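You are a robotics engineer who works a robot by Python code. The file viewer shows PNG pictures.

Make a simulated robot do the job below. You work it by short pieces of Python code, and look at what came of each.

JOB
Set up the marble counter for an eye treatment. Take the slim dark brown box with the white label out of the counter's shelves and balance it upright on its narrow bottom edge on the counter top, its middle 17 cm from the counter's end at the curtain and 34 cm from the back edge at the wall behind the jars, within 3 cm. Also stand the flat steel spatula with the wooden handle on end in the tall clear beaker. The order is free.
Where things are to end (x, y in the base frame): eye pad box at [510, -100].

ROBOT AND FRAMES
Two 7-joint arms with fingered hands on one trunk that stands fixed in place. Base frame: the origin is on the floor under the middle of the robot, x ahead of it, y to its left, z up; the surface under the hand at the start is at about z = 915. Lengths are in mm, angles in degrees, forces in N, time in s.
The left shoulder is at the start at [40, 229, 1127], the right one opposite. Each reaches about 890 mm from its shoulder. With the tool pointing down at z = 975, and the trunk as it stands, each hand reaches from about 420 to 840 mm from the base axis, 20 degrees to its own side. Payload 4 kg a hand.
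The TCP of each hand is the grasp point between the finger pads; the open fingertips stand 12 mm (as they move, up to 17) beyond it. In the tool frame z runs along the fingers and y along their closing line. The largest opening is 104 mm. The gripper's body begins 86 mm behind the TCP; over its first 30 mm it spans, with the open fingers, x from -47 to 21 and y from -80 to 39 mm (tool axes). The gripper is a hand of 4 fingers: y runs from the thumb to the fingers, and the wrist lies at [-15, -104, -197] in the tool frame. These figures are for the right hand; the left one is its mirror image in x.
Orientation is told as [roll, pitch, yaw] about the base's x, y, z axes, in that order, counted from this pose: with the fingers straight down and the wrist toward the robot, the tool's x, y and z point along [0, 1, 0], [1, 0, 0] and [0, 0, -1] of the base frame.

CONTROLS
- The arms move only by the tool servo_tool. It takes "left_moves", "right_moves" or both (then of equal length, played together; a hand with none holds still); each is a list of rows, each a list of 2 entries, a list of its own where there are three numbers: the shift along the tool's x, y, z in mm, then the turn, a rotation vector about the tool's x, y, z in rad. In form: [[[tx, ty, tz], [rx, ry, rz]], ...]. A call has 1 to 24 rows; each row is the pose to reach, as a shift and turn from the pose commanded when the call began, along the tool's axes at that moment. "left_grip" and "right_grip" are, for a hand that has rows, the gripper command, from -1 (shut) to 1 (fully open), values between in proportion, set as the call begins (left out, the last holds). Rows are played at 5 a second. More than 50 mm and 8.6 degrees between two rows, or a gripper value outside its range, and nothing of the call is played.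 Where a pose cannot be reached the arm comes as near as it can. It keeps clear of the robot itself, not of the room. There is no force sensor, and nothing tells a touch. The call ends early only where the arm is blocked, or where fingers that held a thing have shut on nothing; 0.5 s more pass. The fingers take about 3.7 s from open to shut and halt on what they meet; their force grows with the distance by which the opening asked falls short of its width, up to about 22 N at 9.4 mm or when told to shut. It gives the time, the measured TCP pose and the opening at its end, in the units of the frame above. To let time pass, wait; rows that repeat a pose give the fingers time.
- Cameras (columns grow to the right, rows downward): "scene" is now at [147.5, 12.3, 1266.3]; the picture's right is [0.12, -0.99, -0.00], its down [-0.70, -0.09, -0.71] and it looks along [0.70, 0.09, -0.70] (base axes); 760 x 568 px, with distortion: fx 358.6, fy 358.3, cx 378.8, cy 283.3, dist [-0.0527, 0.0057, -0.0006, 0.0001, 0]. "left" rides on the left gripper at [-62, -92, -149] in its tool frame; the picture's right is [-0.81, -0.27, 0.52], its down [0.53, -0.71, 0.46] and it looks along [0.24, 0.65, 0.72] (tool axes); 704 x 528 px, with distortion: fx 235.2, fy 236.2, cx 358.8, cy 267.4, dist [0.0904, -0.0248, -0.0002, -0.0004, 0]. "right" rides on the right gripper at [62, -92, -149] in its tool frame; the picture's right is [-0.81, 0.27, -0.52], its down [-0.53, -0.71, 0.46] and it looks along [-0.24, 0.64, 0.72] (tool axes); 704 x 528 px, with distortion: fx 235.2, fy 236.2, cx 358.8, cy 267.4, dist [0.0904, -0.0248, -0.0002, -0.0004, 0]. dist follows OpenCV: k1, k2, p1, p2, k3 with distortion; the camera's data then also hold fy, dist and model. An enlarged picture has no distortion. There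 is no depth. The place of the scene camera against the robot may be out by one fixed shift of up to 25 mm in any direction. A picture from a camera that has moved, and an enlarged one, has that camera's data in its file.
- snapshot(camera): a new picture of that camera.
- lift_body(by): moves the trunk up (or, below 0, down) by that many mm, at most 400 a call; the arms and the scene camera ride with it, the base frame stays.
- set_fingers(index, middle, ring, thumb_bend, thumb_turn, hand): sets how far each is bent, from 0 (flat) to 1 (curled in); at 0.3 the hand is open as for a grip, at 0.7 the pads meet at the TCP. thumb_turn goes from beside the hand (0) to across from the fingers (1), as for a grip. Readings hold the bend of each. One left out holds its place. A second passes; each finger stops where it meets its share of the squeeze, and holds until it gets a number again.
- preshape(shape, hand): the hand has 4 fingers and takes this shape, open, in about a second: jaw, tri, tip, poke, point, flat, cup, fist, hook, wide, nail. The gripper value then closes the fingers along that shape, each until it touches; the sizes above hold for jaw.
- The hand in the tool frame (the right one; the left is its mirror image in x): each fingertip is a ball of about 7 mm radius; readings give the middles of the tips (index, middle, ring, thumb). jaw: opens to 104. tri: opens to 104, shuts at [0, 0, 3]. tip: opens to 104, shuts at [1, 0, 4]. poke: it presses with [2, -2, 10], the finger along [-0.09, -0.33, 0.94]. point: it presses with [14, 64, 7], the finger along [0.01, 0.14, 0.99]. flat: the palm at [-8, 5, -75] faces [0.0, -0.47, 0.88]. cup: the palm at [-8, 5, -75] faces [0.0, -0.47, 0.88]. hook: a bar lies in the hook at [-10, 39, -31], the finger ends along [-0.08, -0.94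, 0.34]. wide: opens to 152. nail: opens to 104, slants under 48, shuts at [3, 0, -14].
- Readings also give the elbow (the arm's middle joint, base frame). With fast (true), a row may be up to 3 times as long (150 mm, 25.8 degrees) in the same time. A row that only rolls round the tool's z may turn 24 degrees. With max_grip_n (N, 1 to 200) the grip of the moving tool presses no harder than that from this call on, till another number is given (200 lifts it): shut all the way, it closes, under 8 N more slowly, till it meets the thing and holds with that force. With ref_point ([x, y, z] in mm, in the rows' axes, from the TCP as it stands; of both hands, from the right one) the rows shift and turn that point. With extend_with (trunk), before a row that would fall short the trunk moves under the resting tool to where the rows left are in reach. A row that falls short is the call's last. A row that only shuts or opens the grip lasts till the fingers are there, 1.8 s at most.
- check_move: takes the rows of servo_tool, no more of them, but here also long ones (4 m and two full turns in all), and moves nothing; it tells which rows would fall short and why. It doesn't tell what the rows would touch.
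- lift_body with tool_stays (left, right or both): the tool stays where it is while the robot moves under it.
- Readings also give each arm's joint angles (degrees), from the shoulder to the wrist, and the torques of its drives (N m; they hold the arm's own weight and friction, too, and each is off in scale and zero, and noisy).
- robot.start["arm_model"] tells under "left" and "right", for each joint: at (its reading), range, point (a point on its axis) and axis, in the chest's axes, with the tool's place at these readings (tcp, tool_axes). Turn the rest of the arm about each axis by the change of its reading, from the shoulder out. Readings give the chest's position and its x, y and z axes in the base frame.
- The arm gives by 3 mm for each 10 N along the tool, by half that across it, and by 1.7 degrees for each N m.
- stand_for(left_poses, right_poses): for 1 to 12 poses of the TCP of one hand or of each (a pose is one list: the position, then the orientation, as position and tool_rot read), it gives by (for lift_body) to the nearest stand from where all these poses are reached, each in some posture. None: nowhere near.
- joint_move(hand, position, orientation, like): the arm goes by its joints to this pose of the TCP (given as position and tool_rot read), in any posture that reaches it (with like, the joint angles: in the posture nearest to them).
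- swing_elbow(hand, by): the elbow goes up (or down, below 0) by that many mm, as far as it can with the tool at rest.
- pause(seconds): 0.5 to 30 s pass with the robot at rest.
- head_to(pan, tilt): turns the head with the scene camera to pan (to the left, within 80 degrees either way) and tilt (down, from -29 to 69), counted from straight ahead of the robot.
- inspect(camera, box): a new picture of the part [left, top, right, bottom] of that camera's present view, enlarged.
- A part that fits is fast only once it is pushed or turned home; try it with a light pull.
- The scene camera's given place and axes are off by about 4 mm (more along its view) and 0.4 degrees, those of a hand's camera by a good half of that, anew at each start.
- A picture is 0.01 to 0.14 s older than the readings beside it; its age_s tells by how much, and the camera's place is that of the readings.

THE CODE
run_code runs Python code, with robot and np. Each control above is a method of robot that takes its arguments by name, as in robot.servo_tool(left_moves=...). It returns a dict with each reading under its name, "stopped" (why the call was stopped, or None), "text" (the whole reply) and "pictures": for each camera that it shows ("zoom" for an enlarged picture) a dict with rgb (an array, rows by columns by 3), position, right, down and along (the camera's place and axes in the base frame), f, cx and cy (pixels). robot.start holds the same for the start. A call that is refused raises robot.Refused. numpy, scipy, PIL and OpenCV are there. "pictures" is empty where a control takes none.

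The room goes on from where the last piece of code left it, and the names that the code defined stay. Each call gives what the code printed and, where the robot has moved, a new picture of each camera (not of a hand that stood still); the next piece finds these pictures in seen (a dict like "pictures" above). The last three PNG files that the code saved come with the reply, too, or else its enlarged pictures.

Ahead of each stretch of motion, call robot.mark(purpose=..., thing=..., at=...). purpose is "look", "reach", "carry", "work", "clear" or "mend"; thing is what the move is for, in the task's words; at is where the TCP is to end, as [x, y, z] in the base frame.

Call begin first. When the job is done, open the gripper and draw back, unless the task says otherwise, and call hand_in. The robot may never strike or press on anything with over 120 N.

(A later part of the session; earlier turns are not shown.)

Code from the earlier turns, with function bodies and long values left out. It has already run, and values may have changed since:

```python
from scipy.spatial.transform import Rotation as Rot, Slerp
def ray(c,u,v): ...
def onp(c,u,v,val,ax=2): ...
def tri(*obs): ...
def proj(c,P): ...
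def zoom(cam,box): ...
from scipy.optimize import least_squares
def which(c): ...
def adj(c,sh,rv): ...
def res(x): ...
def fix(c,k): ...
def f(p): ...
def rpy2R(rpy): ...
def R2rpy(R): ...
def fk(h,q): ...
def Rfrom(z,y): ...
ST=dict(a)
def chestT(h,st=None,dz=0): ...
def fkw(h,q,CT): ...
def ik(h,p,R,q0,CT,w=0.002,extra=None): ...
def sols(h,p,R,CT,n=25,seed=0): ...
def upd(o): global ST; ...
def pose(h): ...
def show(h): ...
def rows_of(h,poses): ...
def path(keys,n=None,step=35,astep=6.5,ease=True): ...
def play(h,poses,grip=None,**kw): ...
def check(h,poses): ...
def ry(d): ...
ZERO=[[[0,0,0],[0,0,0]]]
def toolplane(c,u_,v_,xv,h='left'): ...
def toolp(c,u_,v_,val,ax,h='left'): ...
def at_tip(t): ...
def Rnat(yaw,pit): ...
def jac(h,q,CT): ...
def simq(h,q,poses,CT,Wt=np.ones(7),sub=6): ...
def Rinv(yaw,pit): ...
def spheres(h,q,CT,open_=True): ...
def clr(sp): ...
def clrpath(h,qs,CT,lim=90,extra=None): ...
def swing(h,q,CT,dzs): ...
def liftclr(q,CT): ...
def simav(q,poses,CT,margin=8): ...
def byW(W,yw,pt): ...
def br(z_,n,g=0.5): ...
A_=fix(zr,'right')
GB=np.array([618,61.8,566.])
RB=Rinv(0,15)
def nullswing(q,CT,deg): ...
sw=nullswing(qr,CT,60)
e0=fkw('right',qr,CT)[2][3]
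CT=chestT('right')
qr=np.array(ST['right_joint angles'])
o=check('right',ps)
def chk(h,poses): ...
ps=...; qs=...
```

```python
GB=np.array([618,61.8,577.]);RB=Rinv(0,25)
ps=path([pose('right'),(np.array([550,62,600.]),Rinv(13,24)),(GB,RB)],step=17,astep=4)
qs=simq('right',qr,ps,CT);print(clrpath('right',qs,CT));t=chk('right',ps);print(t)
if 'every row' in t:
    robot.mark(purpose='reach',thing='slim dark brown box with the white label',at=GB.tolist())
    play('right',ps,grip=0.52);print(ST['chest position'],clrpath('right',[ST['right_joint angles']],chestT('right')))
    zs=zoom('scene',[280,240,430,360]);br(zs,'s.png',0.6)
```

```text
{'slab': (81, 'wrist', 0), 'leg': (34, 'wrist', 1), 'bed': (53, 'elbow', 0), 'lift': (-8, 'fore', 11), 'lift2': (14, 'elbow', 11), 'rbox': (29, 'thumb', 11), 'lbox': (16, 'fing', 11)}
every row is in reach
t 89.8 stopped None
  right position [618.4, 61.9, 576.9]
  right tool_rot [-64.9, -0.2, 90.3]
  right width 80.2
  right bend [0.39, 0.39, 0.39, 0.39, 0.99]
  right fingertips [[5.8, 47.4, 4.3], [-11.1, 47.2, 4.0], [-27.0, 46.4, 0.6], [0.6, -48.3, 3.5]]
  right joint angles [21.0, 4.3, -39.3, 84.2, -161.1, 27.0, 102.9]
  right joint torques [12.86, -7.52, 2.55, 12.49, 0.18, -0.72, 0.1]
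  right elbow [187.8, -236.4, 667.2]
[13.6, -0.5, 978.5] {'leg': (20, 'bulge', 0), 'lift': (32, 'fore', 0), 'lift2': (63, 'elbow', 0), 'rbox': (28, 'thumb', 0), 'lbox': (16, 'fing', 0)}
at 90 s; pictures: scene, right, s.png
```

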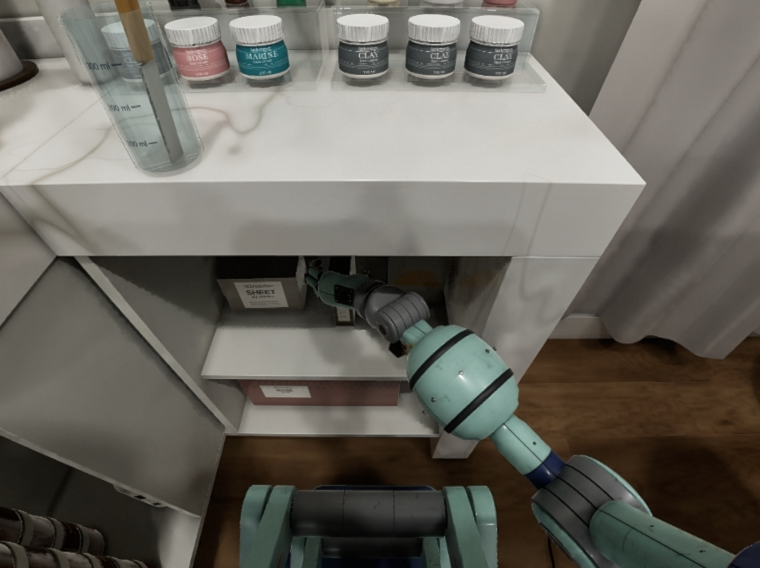

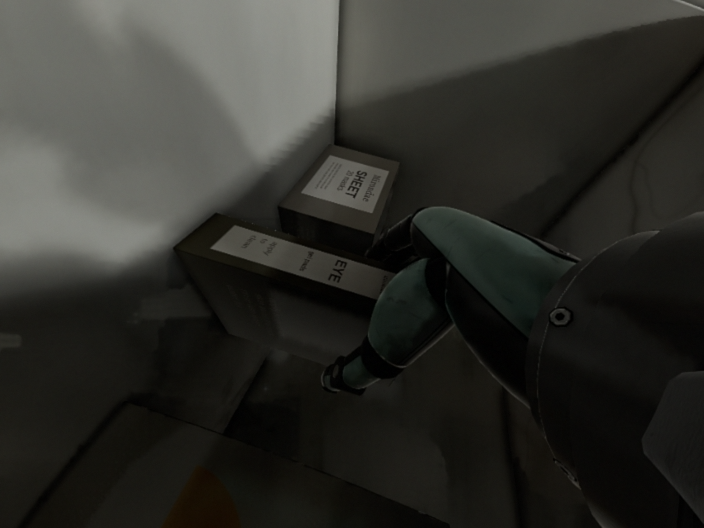

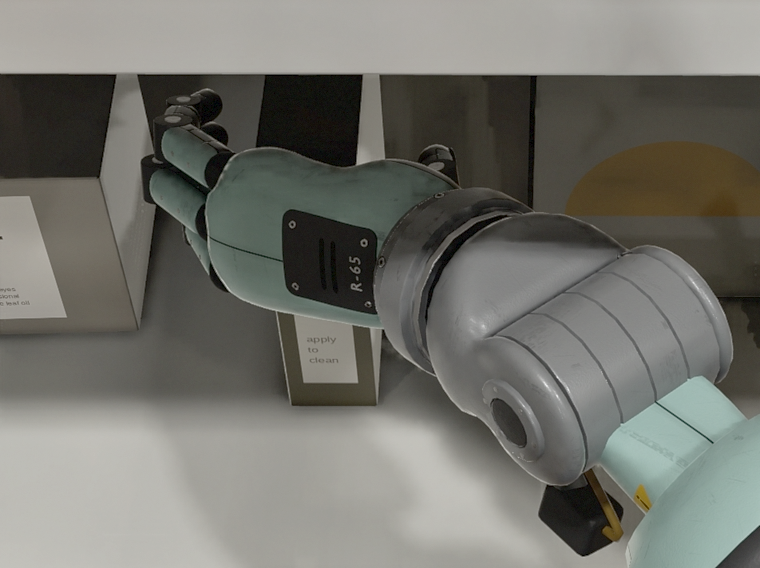

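```python
zr0=zoom('right',[150,190,410,390]);br(zr0,'r0.png');pG0=pose('right')
upd(robot.servo_tool(right_moves=ZERO,right_grip=-1,max_grip_n=12));show('right')
zr1_=zoom('right',[150,190,410,390]);br(zr1_,'r1.png')
zs=zoom('scene',[280,240,430,360]);br(zs,'s.png',0.6)
```

```text
t 94.6 stopped None
  right position [618.2, 61.8, 576.9]
  right tool_rot [-65.0, -0.1, 90.4]
  right width 33.7
  right bend [0.59, 0.59, 0.6, 0.55, 1.0]
  right fingertips [[6.6, 21.6, 4.6], [-11.4, 22.5, 4.2], [-28.1, 20.9, 0.3], [0.5, -27.9, 3.0]]
  right joint angles [21.0, 4.4, -39.3, 84.3, -161.1, 27.1, 102.9]
  right joint torques [13.56, -7.57, 2.52, 12.21, 0.23, -0.61, 0.24]
  right elbow [187.8, -236.4, 667.2]
at 95 s; pictures: scene, right, r0.png, r1.png, s.png
```

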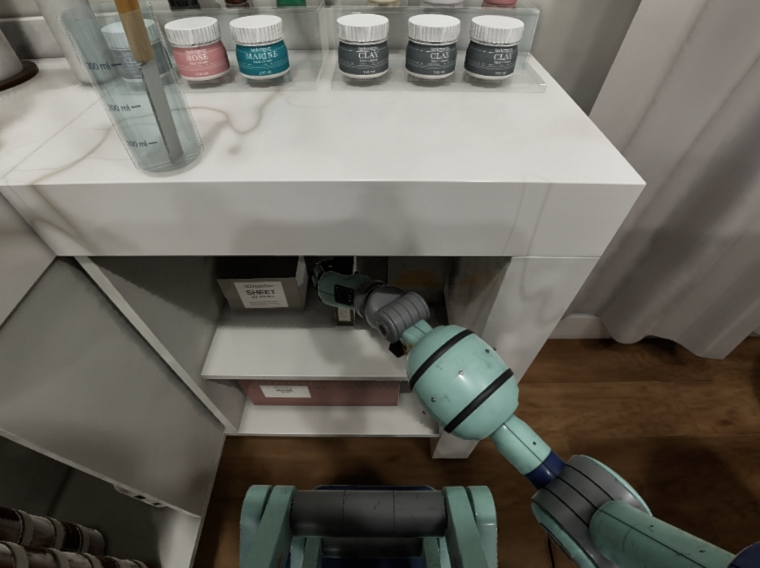

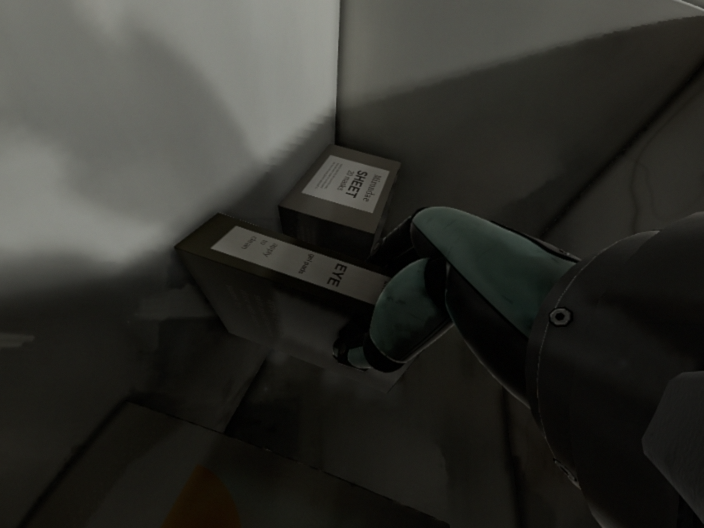

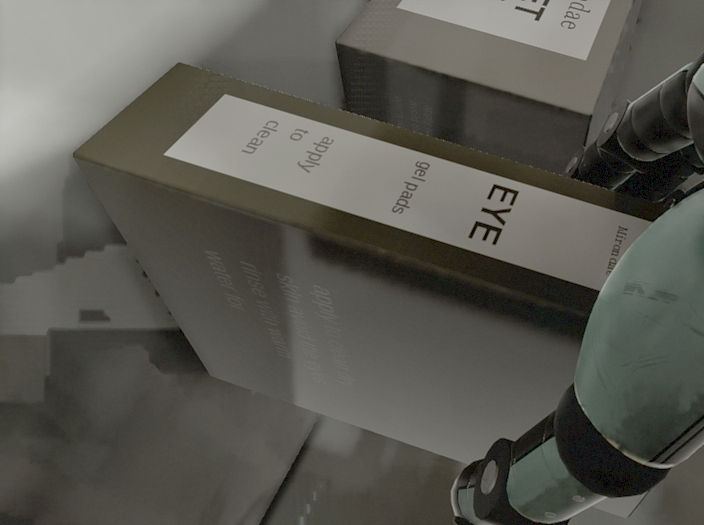

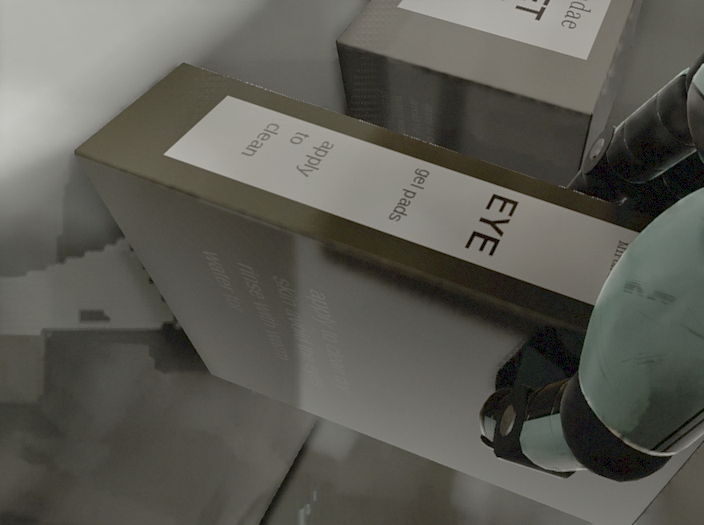

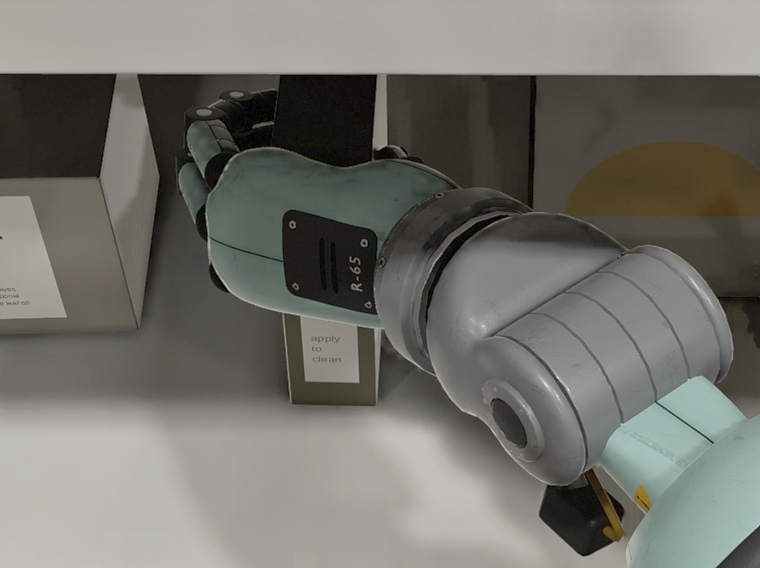

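```python
p0,Rc=pose('right');CT=chestT('right');qr=np.array(ST['right_joint angles'])
corn=np.array([[x_,y_,z_] for x_ in(576,635,694) for y_ in(38,82) for z_ in np.linspace(461,624,5)])
LOAD=(corn-p0)@Rc
def rep(qs,C_,tag=''):
    print(tag,'end',qs[-1].round(),'j4max',qs[:,3].max().round(),'j5',qs[:,4].min().round(),'j6',qs[:,5].min().round(),qs[:,5].max().round(),'j2min',qs[:,1].min().round(),clrpath('right',qs,C_,extra=LOAD,lim=70))
    print('      ',[fkw('right',q,C_)[2][3].round().tolist() for q in qs[1::3]])
for wy in(-80,-110):
    keys=[(p0,Rc),(p0+[-6,0,18],Rc),byW([405,-55,700],10,24),byW([365,wy,725],30,23),byW([330,wy-10,790],52,22),byW([322,wy-20,880],57,22),byW([322,wy-30,990],57,22)]
    print([k[0].round().tolist() for k in keys])
    ps=path(keys,n=24,ease=False);qs=simq('right',qr,ps,CT);rep(qs[1:],CT,wy);print(chk('right',ps))
    for dz in(0,80,150):
        C2=chestT('right',dz=dz);st=fkw('right',qs[-1],C2)[:2]
        k2=[st,(np.array([342,40,1062.]),Rinv(55,23)),(np.array([410,-50,1064.]),Rinv(35,25)),(np.array([485,-100,1055.]),Rinv(15,25)),(np.array([493,-103,1031.]),Rinv(12,25))]
        q2=simq('right',qs[-1],path(k2,n=18,ease=False),C2);rep(q2,C2,'  dz %d'%dz)
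```

```text
[[618.0, 62.0, 577.0], [612.0, 62.0, 595.0], [558.0, 78.0, 606.0], [465.0, 98.0, 634.0], [357.0, 114.0, 702.0], [331.0, 105.0, 792.0], [331.0, 95.0, 902.0]]
-80 end [ 58.  30. -54. 138. -98.  50. 104.] j4max 138.0 j5 -158.0 j6 29.0 50.0 j2min 8.0 {'slab': (25, 'bulge', 22), 'leg': (24, 'bulge', 0), 'shelf': (24, 'load', 0), 'bed': (8, 'elbow', 13), 'beaker': (39, 'load', 22), 'lift': (18, 'bulge', 2), 'rbox': (47, 'thumb', 0), 'lbox': (37, 'fing', 0)}
       [[184.0, -270.0, 660.0], [191.0, -318.0, 673.0], [208.0, -357.0, 696.0], [221.0, -380.0, 716.0], [244.0, -391.0, 739.0], [265.0, -393.0, 760.0], [294.0, -389.0, 789.0], [323.0, -381.0, 825.0]]
every row is in reach
  dz 0 end [  74.   51.  -38.  131. -102.   63.  133.] j4max 138.0 j5 -102.0 j6 52.0 64.0 j2min 28.0 {'slab': (0, 'load', 17), 'bed': (25, 'elbow', 17), 'beaker': (38, 'load', 1), 'jars': (68, 'load', 17), 'pillow': (27, 'elbow', 17)}
       [[349.0, -372.0, 871.0], [361.0, -376.0, 923.0], [350.0, -400.0, 937.0], [317.0, -449.0, 940.0], [294.0, -474.0, 943.0], [289.0, -480.0, 946.0]]
  dz 80 end [  60.   54.  -39.  137. -112.   55.  131.] j4max 139.0 j5 -112.0 j6 51.0 56.0 j2min 31.0 {'slab': (0, 'load', 17), 'bed': (42, 'elbow', 17), 'beaker': (38, 'load', 0), 'jars': (68, 'load', 17), 'pillow': (-6, 'elbow', 17)}
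       [[333.0, -390.0, 936.0], [328.0, -414.0, 960.0], [298.0, -456.0, 969.0], [270.0, -485.0, 977.0], [256.0, -497.0, 981.0], [257.0, -496.0, 978.0]]
  dz 150 end [  47.   56.  -40.  138. -121.   48.  129.] j4max 142.0 j5 -121.0 j6 46.0 50.0 j2min 33.0 {'slab': (0, 'load', 17), 'beaker': (39, 'load', 0), 'jars': (68, 'load', 17), 'pillow': (-32, 'elbow', 17)}
       [[308.0, -413.0, 984.0], [278.0, -456.0, 996.0], [249.0, -488.0, 1009.0], [231.0, -505.0, 1019.0], [224.0, -510.0, 1021.0], [226.0, -504.0, 1011.0]]
[[618.0, 62.0, 577.0], [612.0, 62.0, 595.0], [558.0, 78.0, 606.0], [465.0, 68.0, 634.0], [357.0, 84.0, 702.0], [331.0, 75.0, 792.0], [331.0, 65.0, 902.0]]
-110 end [ 59.  38. -54. 140. -91.  45. 100.] j4max 140.0 j5 -158.0 j6 27.0 45.0 j2min 8.0 {'slab': (32, 'load', 15), 'leg': (25, 'bulge', 0), 'shelf': (24, 'load', 0), 'bed': (-25, 'elbow', 14), 'beaker': (54, 'load', 20), 'pillow': (59, 'elbow', 17), 'lift': (19, 'bulge', 2), 'rbox': (48, 'thumb', 0), 'lbox': (37, 'fing', 0)}
       [[184.0, -269.0, 660.0], [189.0, -334.0, 677.0], [205.0, -388.0, 711.0], [216.0, -412.0, 734.0], [236.0, -421.0, 756.0], [255.0, -427.0, 779.0], [281.0, -426.0, 809.0], [307.0, -422.0, 845.0]]
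every row is in reach
  dz 0 end [  79.   54.  -44.  131. -101.   58.  134.] j4max 139.0 j5 -101.0 j6 47.0 59.0 j2min 34.0 {'slab': (0, 'load', 17), 'bed': (36, 'elbow', 17), 'beaker': (54, 'load', 0), 'jars': (68, 'load', 17), 'pillow': (15, 'elbow', 17)}
       [[333.0, -410.0, 889.0], [349.0, -403.0, 940.0], [342.0, -417.0, 956.0], [304.0, -465.0, 958.0], [281.0, -488.0, 962.0], [277.0, -492.0, 964.0]]
  dz 80 end [  64.   57.  -44.  137. -112.   51.  133.] j4max 140.0 j5 -112.0 j6 47.0 52.0 j2min 37.0 {'slab': (0, 'load', 17), 'bed': (59, 'elbow', 0), 'beaker': (53, 'load', 0), 'jars': (68, 'load', 17), 'pillow': (-12, 'elbow', 17)}
       [[323.0, -419.0, 956.0], [322.0, -432.0, 980.0], [290.0, -471.0, 989.0], [261.0, -498.0, 996.0], [249.0, -508.0, 1000.0], [250.0, -506.0, 997.0]]
  dz 150 end [  51.   58.  -45.  138. -122.   45.  131.] j4max 142.0 j5 -122.0 j6 43.0 46.0 j2min 40.0 {'slab': (0, 'load', 17), 'beaker': (58, 'load', 0), 'jars': (68, 'load', 17), 'pillow': (-20, 'elbow', 17)}
       [[295.0, -444.0, 1006.0], [266.0, -479.0, 1018.0], [240.0, -503.0, 1031.0], [226.0, -514.0, 1038.0], [221.0, -517.0, 1038.0], [224.0, -512.0, 1027.0]]
at 98 s; pictures: scene
```

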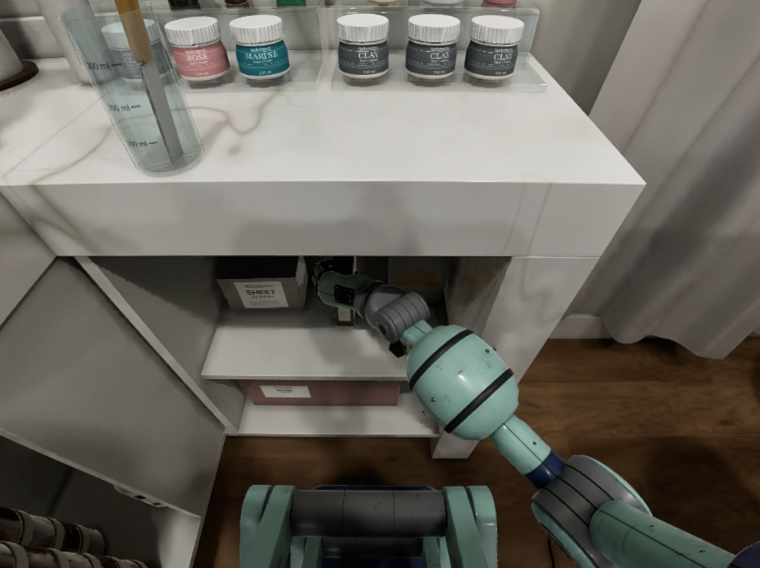

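```python
robot.mark(purpose='carry',thing='slim dark brown box with the white label',at=[493,-100,1031])
ps=path([(p0,Rc),(p0+[-4,0,16],Rc),byW([407,-54,700],9,24),byW([376,-74,718],24,23)],step=14,astep=3.2)
qs=simq('right',qr,ps,CT);rep(qs,CT);t=chk('right',ps);print(len(ps),t)
if 'every row' in t:
    play('right',ps);print(ST['chest position'],clrpath('right',[ST['right_joint angles']],chestT('right'),extra=LOAD))
    zr2=zoom('right',[150,190,410,390]);br(zr2,'r1.png')
```

```text
end [  24.   22.  -55.  107. -139.   30.   95.] j4max 107.0 j5 -162.0 j6 28.0 31.0 j2min 4.0 {'slab': (68, 'wrist', 11), 'leg': (20, 'bulge', 0), 'shelf': (3, 'load', 0), 'bed': (63, 'elbow', 12), 'lift': (18, 'bulge', 6), 'lift2': (63, 'elbow', 1), 'rbox': (28, 'thumb', 0), 'lbox': (18, 'fing', 0)}
       [[194.0, -236.0, 662.0], [187.0, -262.0, 661.0], [185.0, -294.0, 665.0], [194.0, -326.0, 677.0]]
13 every row is in reach
t 100.7 stopped None
  right position [494.5, 93.7, 628.3]
  right tool_rot [-67.1, 0.1, 113.6]
  right width 32.9
  right bend [0.59, 0.59, 0.6, 0.55, 1.0]
  right fingertips [[4.3, 22.2, 3.5], [-11.1, 21.3, 3.2], [-28.1, 20.9, 0.3], [1.4, -28.1, 2.5]]
  right joint angles [23.7, 21.6, -54.9, 107.3, -140.4, 30.3, 96.0]
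  right joint torques [12.72, -5.0, 4.53, 11.52, 0.32, -0.89, 0.07]
  right elbow [188.4, -333.7, 681.2]
[13.5, -0.2, 977.3] {'slab': (67, 'wrist', 0), 'leg': (46, 'bulge', 0), 'shelf': (50, 'load', 0), 'bed': (65, 'elbow', 0), 'lift': (29, 'bulge', 0), 'lbox': (59, 'load', 0)}
at 101 s; pictures: scene, right, r1.png
```

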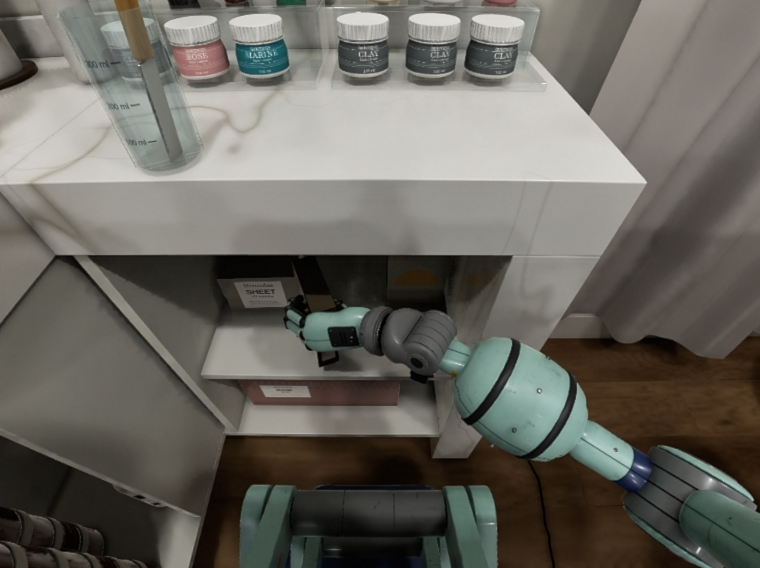

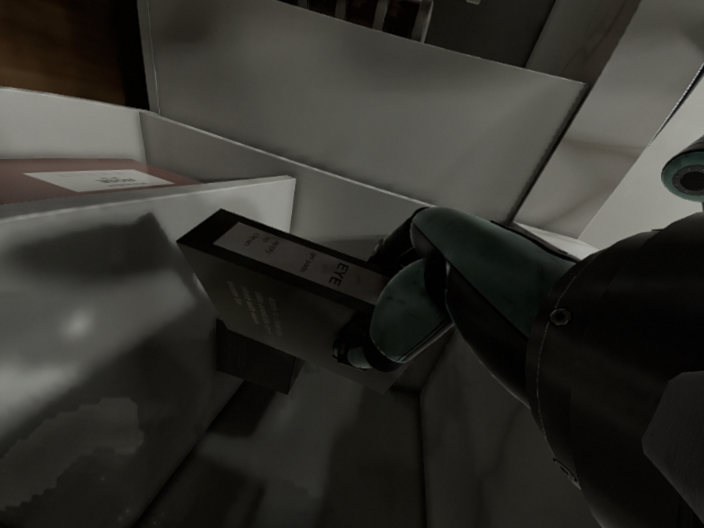

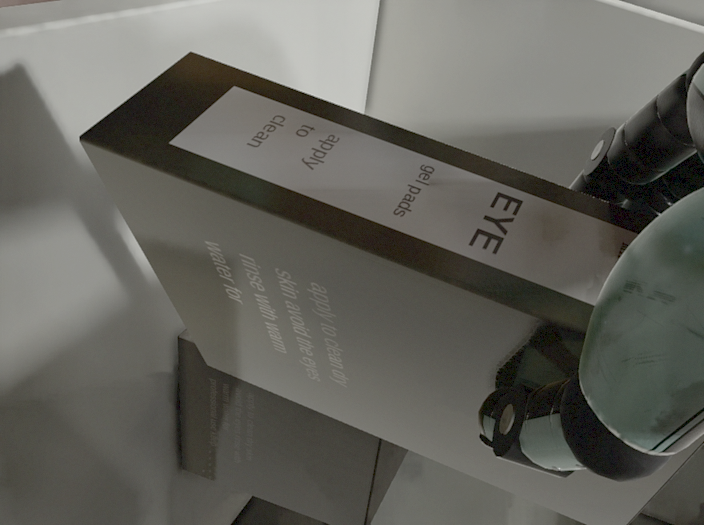

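```python
p0,Rc=pose('right');CT=chestT('right');qr=np.array(ST['right_joint angles'])
for s1 in(0,-22,-35):
  q1=swing('right',qr,CT,np.linspace(0,s1,6))
  for wy in(-75,):
    keys=[(p0,Rc),byW([345,wy-5,765],44,22),byW([320,wy-15,830],56,22),byW([314,wy-25,900],58,22),byW([314,wy-35,990],58,22)]
    ps=path(keys,n=18,ease=False);qs=simq('right',q1[-1],ps,CT);rep(np.vstack([q1[-1:],qs]),CT,'swing %d wy %d'%(s1,wy))
    for dz,s2 in((0,0),(150,0),(150,-60)):
        C2=chestT('right',dz=dz);qq=swing('right',qs[-1],C2,np.linspace(0,s2,4))[-1];st=fkw('right',qq,C2)[:2]
        k2=[st,(np.array([335,60,1062.]),Rinv(56,23)),(np.array([415,-40,1064.]),Rinv(35,25)),(np.array([485,-100,1055.]),Rinv(15,25)),(np.array([493,-103,1034.]),Rinv(12,25))]
        q2=simq('right',qq,path(k2,n=15,ease=False),C2);rep(q2,C2,'    dz %d s2 %d'%(dz,s2))
```

```text
swing 0 wy -75 end [ 58.  30. -54. 139. -98.  50. 105.] j4max 139.0 j5 -140.0 j6 30.0 50.0 j2min 22.0 {'slab': (29, 'bulge', 18), 'leg': (46, 'bulge', 0), 'shelf': (50, 'load', 0), 'bed': (11, 'elbow', 9), 'beaker': (51, 'load', 18), 'lift': (29, 'bulge', 0), 'lbox': (59, 'load', 0)}
       [[203.0, -341.0, 686.0], [224.0, -364.0, 708.0], [239.0, -382.0, 728.0], [257.0, -390.0, 748.0], [279.0, -390.0, 770.0], [306.0, -386.0, 800.0]]
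    dz 0 s2 0 end [  75.   50.  -38.  131. -102.   63.  133.] j4max 139.0 j5 -102.0 j6 52.0 64.0 j2min 26.0 {'slab': (3, 'load', 14), 'bed': (27, 'elbow', 14), 'beaker': (45, 'load', 3), 'jars': (68, 'load', 14), 'pillow': (30, 'elbow', 14)}
       [[356.0, -366.0, 882.0], [368.0, -367.0, 935.0], [344.0, -412.0, 943.0], [309.0, -460.0, 943.0], [290.0, -479.0, 945.0]]
    dz 150 s2 0 end [  48.   56.  -40.  138. -121.   48.  129.] j4max 142.0 j5 -121.0 j6 47.0 50.0 j2min 33.0 {'slab': (3, 'load', 14), 'beaker': (45, 'load', 0), 'jars': (68, 'load', 14), 'pillow': (-30, 'elbow', 14)}
       [[310.0, -414.0, 987.0], [278.0, -458.0, 998.0], [251.0, -488.0, 1011.0], [231.0, -505.0, 1018.0], [228.0, -505.0, 1013.0]]
    dz 150 s2 -60 end [  36.   42.  -23.  138. -120.   63.  119.] j4max 142.0 j5 -120.0 j6 63.0 65.0 j2min 23.0 {'slab': (3, 'load', 14), 'bed': (0, 'elbow', 14), 'beaker': (45, 'load', 0), 'jars': (68, 'load', 14), 'pillow': (1, 'elbow', 14)}
       [[300.0, -363.0, 925.0], [278.0, -406.0, 932.0], [258.0, -436.0, 940.0], [242.0, -454.0, 944.0], [237.0, -455.0, 940.0]]
swing -22 wy -75 end [  47.   21.  -42.  139. -100.   64.  102.] j4max 139.0 j5 -136.0 j6 37.0 64.0 j2min 16.0 {'slab': (38, 'bulge', 18), 'leg': (53, 'bulge', 17), 'shelf': (50, 'load', 0), 'bed': (40, 'elbow', 10), 'beaker': (51, 'load', 18), 'lift': (6, 'bulge', 0), 'lbox': (59, 'load', 0)}
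       [[169.0, -311.0, 661.0], [182.0, -333.0, 673.0], [193.0, -351.0, 684.0], [212.0, -357.0, 697.0], [241.0, -353.0, 714.0], [279.0, -342.0, 740.0]]
    dz 0 s2 0 end [  65.   38.  -23.  131. -106.   78.  129.] j4max 139.0 j5 -106.0 j6 67.0 79.0 j2min 16.0 {'slab': (3, 'load', 14), 'leg': (23, 'elbow', 2), 'bed': (31, 'elbow', 14), 'beaker': (45, 'load', 3), 'jars': (68, 'load', 14)}
       [[353.0, -311.0, 825.0], [378.0, -310.0, 889.0], [365.0, -354.0, 896.0], [340.0, -405.0, 895.0], [323.0, -429.0, 895.0]]
    dz 150 s2 0 end [  36.   42.  -23.  138. -120.   63.  119.] j4max 142.0 j5 -120.0 j6 63.0 65.0 j2min 23.0 {'slab': (3, 'load', 14), 'bed': (-1, 'elbow', 14), 'beaker': (45, 'load', 0), 'jars': (68, 'load', 14), 'pillow': (1, 'elbow', 14)}
       [[300.0, -363.0, 925.0], [278.0, -405.0, 931.0], [258.0, -435.0, 939.0], [242.0, -453.0, 943.0], [237.0, -454.0, 939.0]]
    dz 150 s2 -60 end [  29.   19.   -7.  138. -123.   85.  105.] j4max 142.0 j5 -123.0 j6 85.0 90.0 j2min 6.0 {'slab': (3, 'load', 14), 'bed': (57, 'elbow', 12), 'beaker': (45, 'load', 0), 'jars': (68, 'load', 14)}
       [[274.0, -261.0, 862.0], [269.0, -295.0, 864.0], [264.0, -321.0, 868.0], [257.0, -338.0, 869.0], [250.0, -341.0, 865.0]]
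swing -35 wy -75 end [  40.   13.  -36.  139. -102.   75.  100.] j4max 139.0 j5 -134.0 j6 42.0 75.0 j2min 11.0 {'slab': (40, 'load', 11), 'leg': (56, 'bulge', 18), 'shelf': (50, 'load', 0), 'beaker': (51, 'load', 18), 'lift': (-13, 'bulge', 1), 'lbox': (59, 'load', 0)}
       [[142.0, -281.0, 646.0], [151.0, -302.0, 653.0], [160.0, -319.0, 660.0], [180.0, -324.0, 669.0], [213.0, -317.0, 682.0], [257.0, -302.0, 707.0]]
    dz 0 s2 0 end [  61.   29.  -15.  131. -110.   88.  126.] j4max 139.0 j5 -110.0 j6 77.0 89.0 j2min 8.0 {'slab': (-9, 'elbow', 5), 'leg': (6, 'elbow', 3), 'bed': (65, 'elbow', 14), 'beaker': (45, 'load', 3), 'jars': (68, 'load', 14)}
       [[345.0, -267.0, 794.0], [378.0, -264.0, 863.0], [373.0, -307.0, 871.0], [356.0, -357.0, 871.0], [342.0, -384.0, 867.0]]
    dz 150 s2 0 end [  31.   31.  -14.  138. -121.   74.  112.] j4max 142.0 j5 -121.0 j6 74.0 77.0 j2min 15.0 {'slab': (3, 'load', 14), 'bed': (-3, 'elbow', 14), 'beaker': (45, 'load', 0), 'jars': (68, 'load', 14), 'pillow': (49, 'elbow', 14)}
       [[290.0, -318.0, 890.0], [275.0, -356.0, 893.0], [262.0, -385.0, 899.0], [250.0, -402.0, 900.0], [243.0, -404.0, 896.0]]
    dz 150 s2 -60 end [  28.    2.    1.  138. -129.  100.   95.] j4max 142.0 j5 -129.0 j6 100.0 108.0 j2min -10.0 {'slab': (3, 'load', 14), 'beaker': (45, 'load', 0), 'jars': (68, 'load', 14)}
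       [[246.0, -165.0, 846.0], [255.0, -194.0, 848.0], [263.0, -219.0, 851.0], [263.0, -238.0, 852.0], [256.0, -245.0, 847.0]]
at 101 s; pictures: none, as the robot has not moved
```

```python
upd(robot.swing_elbow(hand='right',by=-22));show('right')
p0,Rc=pose('right');CT=chestT('right');qr=np.array(ST['right_joint angles'])
keys=[(p0,Rc),byW([347,-80,767],44,22),byW([320,-90,832],56,22),byW([312,-105,900],58,22),byW([308,-130,990],58,22)]
k2=[byW([306,-155,1090],58,22),byW([306,-170,1150],57,23),(np.array([415,-50,1066.]),Rinv(35,25)),(np.array([483,-98,1055.]),Rinv(14,25)),(np.array([493,-100,1034.]),Rinv(10,25))]
pa=path(keys+k2,n=36,ease=False);qs=simq('right',qr,pa,CT);rep(qs[:-1],CT);print(chk('right',path(keys+k2,n=24,ease=False)))
ps=path(keys,step=20,astep=4);t=chk('right',ps);print(len(ps),t)
c=clrpath('right',simq('right',qr,ps,CT),CT,extra=LOAD);print(c)
if 'every row' in t and min(v[0] for k,v in c.items() if 'lift' not in k)>28:
    play('right',ps);print(ST['chest position'],clrpath('right',[ST['right_joint angles']],chestT('right'),extra=LOAD))
    zr2=zoom('right',[150,190,410,390]);br(zr2,'r1.png',0.7)
```

```text
t 103.6 stopped None
  right position [493.8, 92.9, 627.3]
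  right tool_rot [-67.0, 0.1, 113.6]
  right width 32.5
  right bend [0.59, 0.59, 0.6, 0.55, 1.0]
  right fingertips [[4.3, 22.2, 3.5], [-11.1, 21.3, 3.2], [-28.1, 20.9, 0.3], [-0.5, -28.0, 2.7]]
  right joint angles [18.7, 17.9, -48.3, 107.2, -136.8, 34.6, 86.8]
  right joint torques [11.97, -5.36, 4.0, 12.74, 0.29, -0.88, 0.11]
  right elbow [164.7, -312.6, 666.6]
 end [  72.   43.  -29.  129. -101.   73.  131.] j4max 142.0 j5 -133.0 j6 35.0 73.0 j2min 20.0 {'slab': (24, 'load', 34), 'leg': (58, 'bulge', 0), 'shelf': (58, 'load', 0), 'bed': (29, 'elbow', 10), 'beaker': (60, 'load', 13), 'pillow': (63, 'elbow', 33), 'lift': (16, 'bulge', 0)}
       [[185.0, -331.0, 674.0], [205.0, -354.0, 692.0], [215.0, -366.0, 703.0], [240.0, -368.0, 721.0], [272.0, -369.0, 749.0], [306.0, -369.0, 787.0], [336.0, -366.0, 834.0], [361.0, -362.0, 895.0], [352.0, -390.0, 913.0], [331.0, -424.0, 913.0], [316.0, -445.0, 917.0], [310.0, -453.0, 918.0]]
every row is in reach
24 every row is in reach
{'slab': (40, 'load', 12), 'leg': (56, 'bulge', 0), 'shelf': (50, 'load', 0), 'bed': (29, 'elbow', 12), 'beaker': (59, 'load', 18), 'lift': (13, 'bulge', 0), 'lbox': (62, 'load', 0)}
t 109.2 stopped None
  right position [313.5, 75.6, 903.1]
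  right tool_rot [-68.0, 0.2, 148.1]
  right width 32.5
  right bend [0.59, 0.59, 0.6, 0.55, 1.0]
  right fingertips [[4.3, 22.2, 3.5], [-11.1, 21.3, 3.2], [-28.1, 20.9, 0.3], [-0.5, -28.0, 2.7]]
  right joint angles [49.3, 27.9, -43.9, 141.9, -96.6, 58.9, 102.3]
  right joint torques [13.36, -1.62, 4.64, 3.63, 0.25, -0.92, 0.0]
  right elbow [294.8, -371.2, 789.9]
[13.5, -0.1, 977.7] {'slab': (42, 'bulge', 0), 'leg': (66, 'bulge', 0), 'bed': (53, 'elbow', 0), 'beaker': (63, 'load', 0)}
at 109 s; pictures: scene, right, r1.png
```

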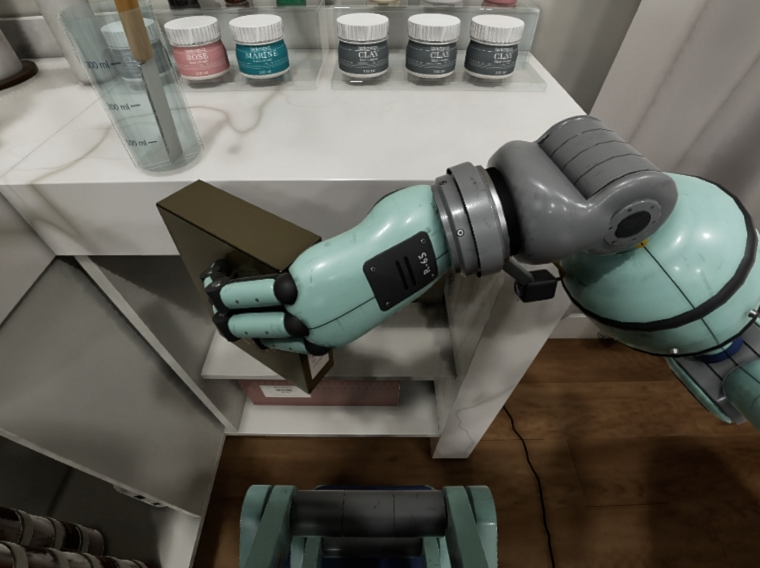

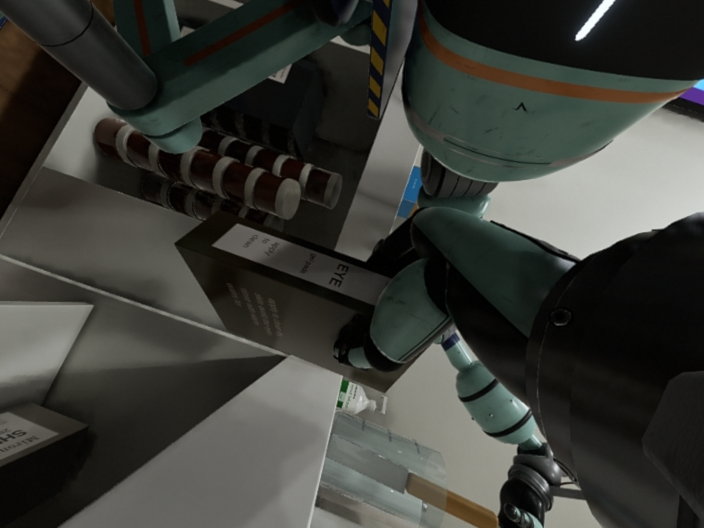

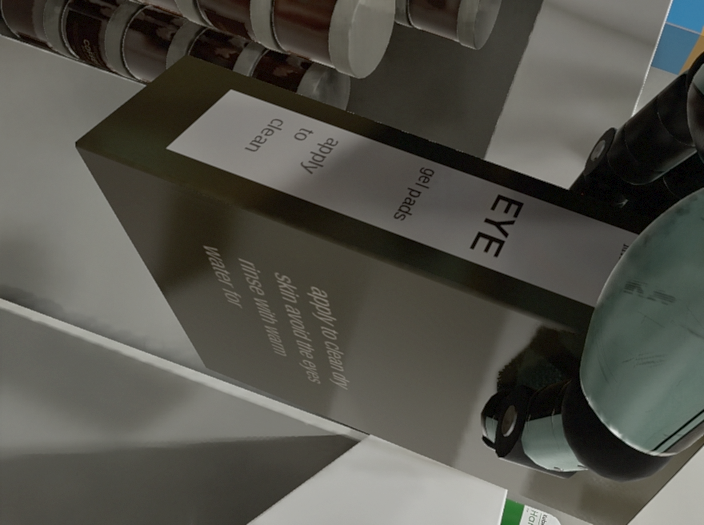

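```python
REF=fix(zr0,'right');NOW=fix(zr2,'right');RF=fix(seen['right'],'right');SF=fix(seen['scene'],'scene')
print('ref check',proj(REF,[[576,81.5,461],[576,42,461],[694,42,461]]),tri((REF,180,62),(A_,177,78)),tri((REF,72,154),(A_,63,143)),tri((REF,211,375),(A_,61,370)))
BC=np.array([635,61.75,461.])
fe=[((180,62),(188,54),0),((72,154),(76,143),0),((225,95),(232,90),0),((164,155),(166,148),0),((211,375),(205,366),1),((503,198),(506,211),0),((487,232),(488,243),0)]
F3=[onp(REF,*a_,(576,42)[ax],ax)-BC for a_,b_,ax in fe];print(np.array(F3))
obs=[(NOW,P_,f_[1],1.0) for P_,f_ in zip(F3,fe)]+[(RF,np.array([59,-19.75,163]),(384,393),0.7)]
obs+=[(SF,np.array(P_),uv,0.15) for P_,uv in(([59,19.75,163],(156,205)),([59,-19.75,163],(199,180)),([-59,-19.75,163],(321,238)),([-59,19.75,0],(310,393)),([-59,-19.75,0],(333,361)))]
p0,Rc=pose('right');Rb0=Rc@pG0[1].T;tb0=p0+Rb0@(BC-pG0[0])
def fit(obs,Rb0,tb0):
    def f(x):
        R=Rot.from_rotvec(x[3:]).as_matrix()@Rb0
        return np.concatenate([w*(proj(c,R@P_+tb0+x[:3])[0]-uv) for c,P_,uv,w in obs])
    s=least_squares(f,np.zeros(6),x_scale=[1,1,1,.01,.01,.01]);print(s.fun)
    return Rot.from_rotvec(s.x[3:]).as_matrix()@Rb0,tb0+s.x[:3]
Rb,tb=fit(obs,Rb0,tb0)
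print('change since grasp (box axes, deg)',np.degrees(Rot.from_matrix(Rb0.T@Rb).as_rotvec()),Rb0.T@(tb-tb0))
RbT=Rc.T@Rb;tbT=Rc.T@(tb-p0)
def forbox(c,yw):
    R=Rot.from_euler('z',yw,degrees=True).as_matrix()@RbT.T;return (np.array(c,float)-R@tbT,R)
CT=chestT('right');qr=np.array(ST['right_joint angles'])
LOAD=np.array([tbT+RbT@[x_,y_,z_] for x_ in(-59,0,59) for y_ in(-20,20) for z_ in np.linspace(0,163,5)])
for yw in(0,8,15):
    keys=[(p0,Rc),byW([306,-152,1090],58,22),byW([307,-163,1148],56,23),(np.array([415,-40,1064.]),Rinv(32,24)),forbox([503,-97,940],yw+2),forbox([510,-100,925],yw)]
    ps=path(keys,n=24);qs=simq('right',qr,ps,CT);rep(qs,CT,yw);print(keys[-1][0],chk('right',ps))
```

```text
ref check [[177.6  62.9]
 [ 67.  157.7]
 [208.1 377.8]] (array([570.4,  75.6, 467.4]), [0.9, 0.9]) (array([577.7,  43.4, 460.2]), [1.0, 1.0]) (array([709.2,  48. , 453.9]), [0.4, 0.4])
[[-59.   20.3   0.3]
 [-59.  -18.4   0.2]
 [-59.   13.5  18.6]
 [-59.  -10.8  18.6]
 [ 54.8 -19.8   2.5]
 [-59.    7.3  98.7]
 [-59.   -4.2  98.6]]
[ 0.5 -0.1 -1.   0.3 -0.2 -0.   1.2  0.7 -0.2 -0.4 -0.1 -1.6 -0.1  0.7 -0.7  0.9  0.3 -0.4  0.6 -0.4  0.2 -0.8 -0.  -0.4  0.3 -0.2]
change since grasp (box axes, deg) [2.5 1.9 0.1] [-0.8  0.5 -0.4]
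0 end [  77.   41.  -37.  135. -119.   80.  146.] j4max 142.0 j5 -119.0 j6 59.0 80.0 j2min 25.0 {'slab': (10, 'load', 23), 'leg': (67, 'bulge', 0), 'bed': (48, 'upper', 15), 'beaker': (60, 'load', 0)}
       [[308.0, -371.0, 793.0], [332.0, -368.0, 830.0], [361.0, -361.0, 895.0], [352.0, -391.0, 916.0], [329.0, -427.0, 918.0], [320.0, -442.0, 930.0], [322.0, -443.0, 941.0], [323.0, -440.0, 936.0]]
[ 490.3  -95.2 1040.6] every row is in reach
8 end [  72.   43.  -32.  133. -110.   74.  136.] j4max 142.0 j5 -110.0 j6 59.0 74.0 j2min 25.0 {'slab': (10, 'load', 23), 'leg': (67, 'bulge', 0), 'bed': (36, 'elbow', 23), 'beaker': (60, 'load', 0), 'jars': (69, 'load', 23), 'pillow': (63, 'elbow', 22)}
       [[307.0, -371.0, 792.0], [330.0, -368.0, 825.0], [356.0, -363.0, 882.0], [358.0, -378.0, 915.0], [337.0, -416.0, 918.0], [321.0, -440.0, 923.0], [312.0, -452.0, 928.0], [310.0, -453.0, 922.0]]
[ 489.9  -98.  1040.6] every row is in reach
15 end [  69.   44.  -29.  130. -101.   70.  126.] j4max 142.0 j5 -101.0 j6 59.0 71.0 j2min 25.0 {'slab': (10, 'load', 23), 'leg': (67, 'bulge', 0), 'bed': (23, 'elbow', 23), 'beaker': (60, 'load', 0), 'jars': (68, 'load', 23), 'pillow': (53, 'elbow', 22)}
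       [[307.0, -371.0, 792.0], [328.0, -368.0, 823.0], [353.0, -364.0, 872.0], [361.0, -371.0, 913.0], [343.0, -406.0, 918.0], [325.0, -434.0, 920.0], [307.0, -455.0, 918.0], [301.0, -459.0, 910.0]]
[ 489.8 -100.4 1040.6] every row is in reach
at 112 s; pictures: scene
```

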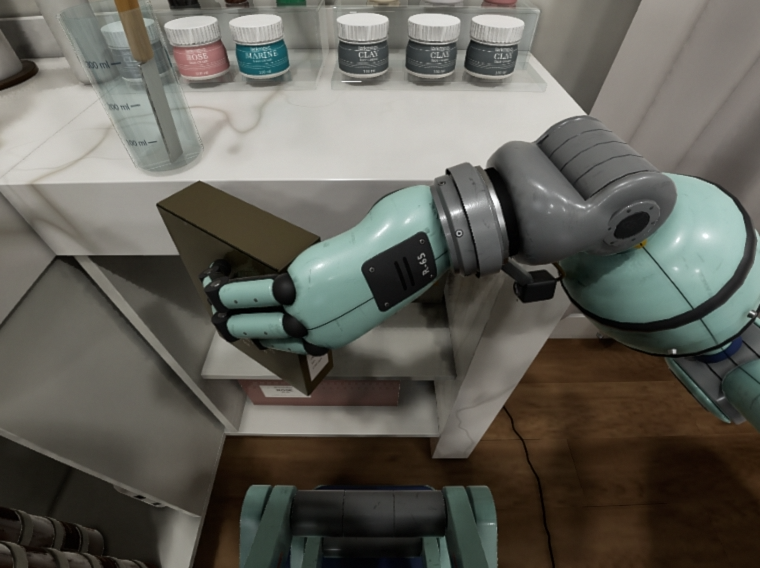

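```python
robot.mark(purpose='carry',thing='slim dark brown box with the white label',at=[490,-95,1030])
upd(robot.head_to(pan=-8,tilt=28))
keys=[pose('right'),byW([306,-152,1090],58,22),byW([307,-163,1148],56,23),(np.array([415,-40,1064.]),Rinv(32,24)),forbox([503,-97,941],2),forbox([510,-100,927],0)]
ps=path(keys,n=24);t=chk('right',ps);print(t)
if 'every row' in t:
    play('right',ps);print(ST['chest position'],clrpath('right',[ST['right_joint angles']],chestT('right'),extra=LOAD))
    zr2=zoom('right',[150,190,410,390]);br(zr2,'r1.png',0.7)
    zs=zoom('scene',[340,110,560,380]);br(zs,'s.png',0.7)
```

```text
every row is in reach
t 118.4 stopped None
  right position [491.5, -94.6, 1040.1]
  right tool_rot [-66.8, 2.1, 90.0]
  right width 31.8
  right bend [0.59, 0.59, 0.6, 0.55, 1.0]
  right fingertips [[6.1, 21.9, 4.1], [-10.7, 21.4, 4.1], [-26.4, 21.0, -0.7], [-0.5, -28.0, 2.7]]
  right joint angles [77.1, 41.1, -37.6, 135.4, -119.2, 79.7, 147.0]
  right joint torques [15.24, -1.62, 5.16, -0.5, -0.94, -0.65, 0.06]
  right elbow [309.3, -441.7, 941.6]
[13.5, -0.1, 977.7] {'slab': (9, 'load', 0), 'bed': (51, 'upper', 0), 'jars': (70, 'load', 0), 'pillow': (82, 'elbow', 0)}
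at 119 s; pictures: scene, right, r1.png, s.png
```

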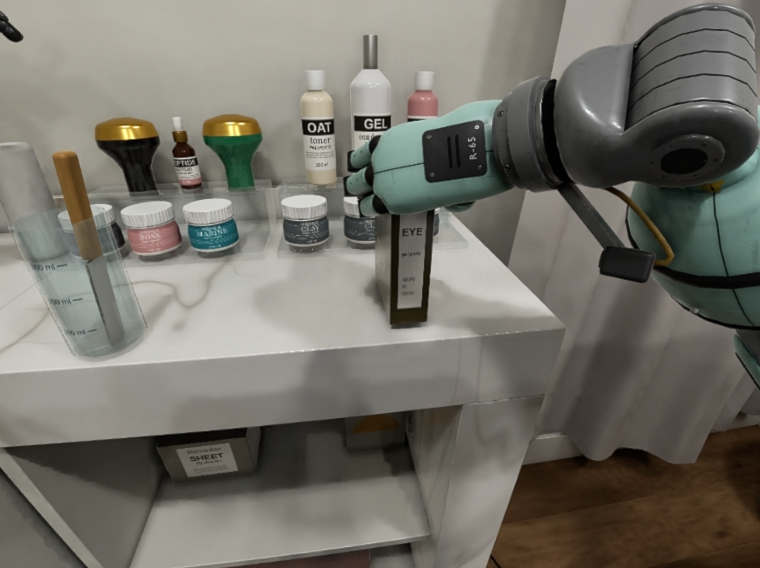

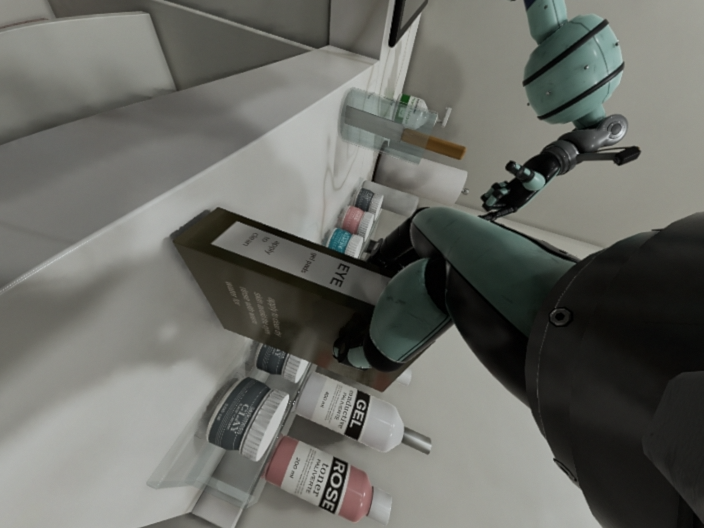

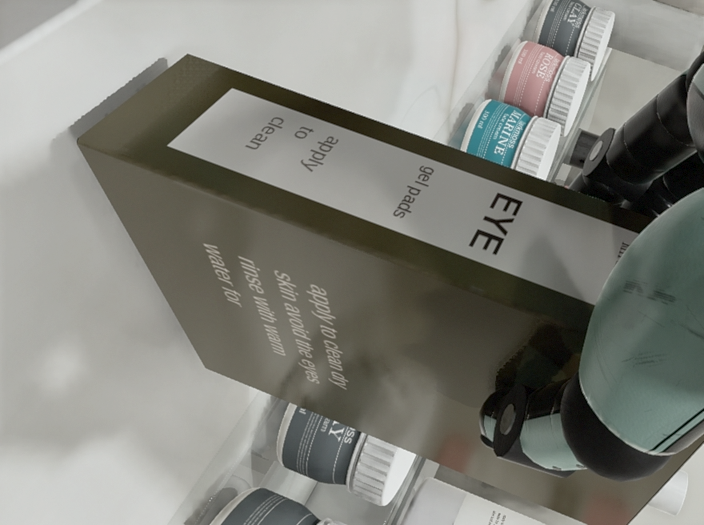

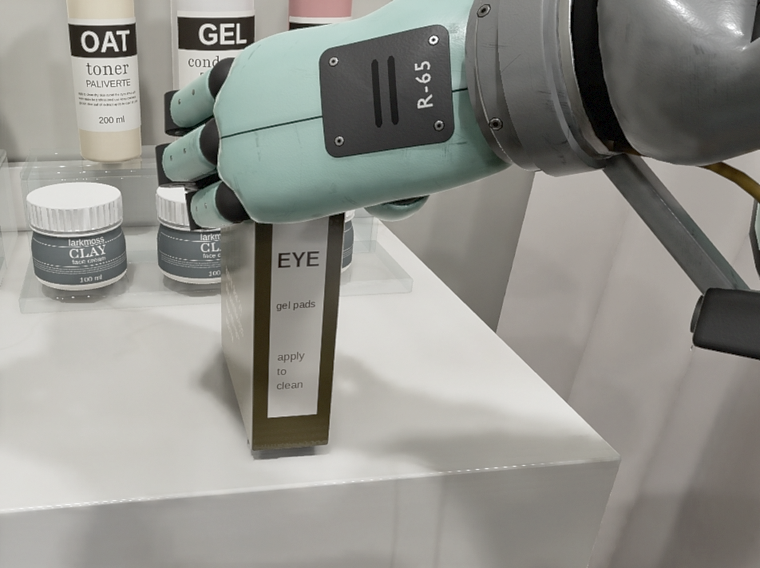

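```python
NOW=fix(zr2,'right');SZ=fix(zs,'scene');RF=fix(seen['right'],'right');SF=fix(seen['scene'],'scene');p0,Rc=pose('right')
print('model bottom',p0+Rc@tbT,np.degrees(Rot.from_matrix(Rc@RbT).as_rotvec()))
print(tri((NOW,188,54),(SZ,251,450)),tri((NOW,77,141),(SZ,328,444)),tri((NOW,232,88),(SZ,267,417)),tri((NOW,167,146),(SZ,317,413)),tri((NOW,497,225),(SZ,298,259)))
# counter's front edge: plane through the scene camera meets rays of the hand camera
o1,d1=ray(SZ,0,512);_,d2=ray(SZ,619,460);nrm=np.cross(d1,d2)
for q in((0,292),(375,63),(150,200)):
    o,d=ray(RF,*q);print('edge',o+d*((o1-o)@nrm)/(d@nrm))
print('front right corner',onp(SZ,620,459,915),'back',onp(RF,205,513,915),onp(RF,192,527,915))
zq=zoom('right',[130,420,290,528]);br(zq,'q.png',0.8)
```

```text
model bottom [511.2 -99.  924.5] [ 0.2 -0.  -0.2]
(array([448.9, -79. , 926.5]), [0.7, 0.7]) (array([ 446.8, -117.7,  928. ]), [0.8, 0.8]) (array([447.4, -86.4, 946. ]), [0.3, 0.3]) (array([ 446.1, -110.9,  946.9]), [0.3, 0.3]) (array([ 448. ,  -98. , 1025.3]), [0.6, 0.6])
edge [ 431.5 -173.3  913.5]
edge [423.  316.7 922.5]
edge [ 426.7 -110.1  917.7]
front right corner [ 429.9 -269.1  915. ] back [ 920.5 -275.3  915. ] [ 888.6 -287.4  915. ]
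at 121 s; pictures: q.png
```

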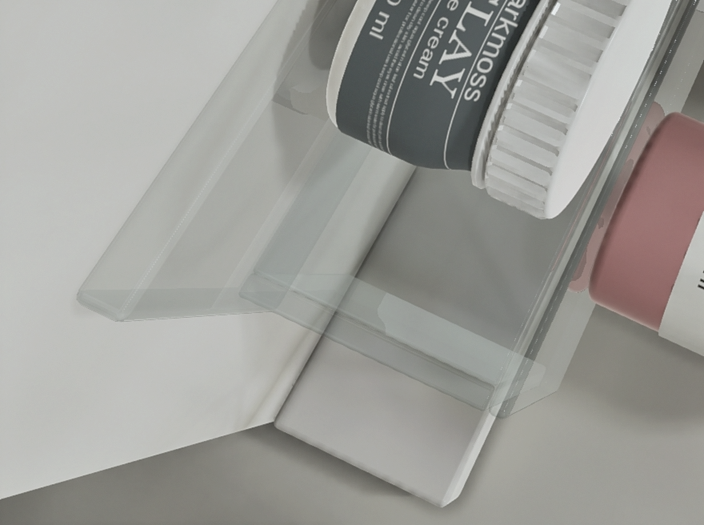

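```python
Q=fix(zq,'right');print('backsplash foot',onp(Q,274,421,915),onp(Q,274,421,-270,1))
pT=p0+[-0.5,-1,-11.5]
play('right',path([(p0,Rc),(pT,Rc)],n=5))
zr3=zoom('right',[150,190,410,390]);br(zr3,'r1.png',0.7)
zs=zoom('scene',[350,260,470,350]);br(zs,'s.png',0.7)
```

```text
backsplash foot [ 842.1 -267.6  915. ] [ 857.1 -270.   911.1]
t 123.9 stopped None
  right position [490.5, -97.6, 1031.6]
  right tool_rot [-67.2, 2.1, 90.0]
  right width 32.7
  right bend [0.59, 0.59, 0.59, 0.55, 1.0]
  right fingertips [[6.1, 21.9, 4.1], [-10.7, 21.4, 4.1], [-27.4, 21.2, 0.0], [-0.5, -28.0, 2.7]]
  right joint angles [75.1, 41.9, -37.5, 136.4, -120.5, 78.6, 146.8]
  right joint torques [11.33, -0.02, 3.98, 0.91, 0.7, 0.13, 0.38]
  right elbow [306.1, -442.7, 930.4]
at 124 s; pictures: scene, right, r1.png, s.png
```

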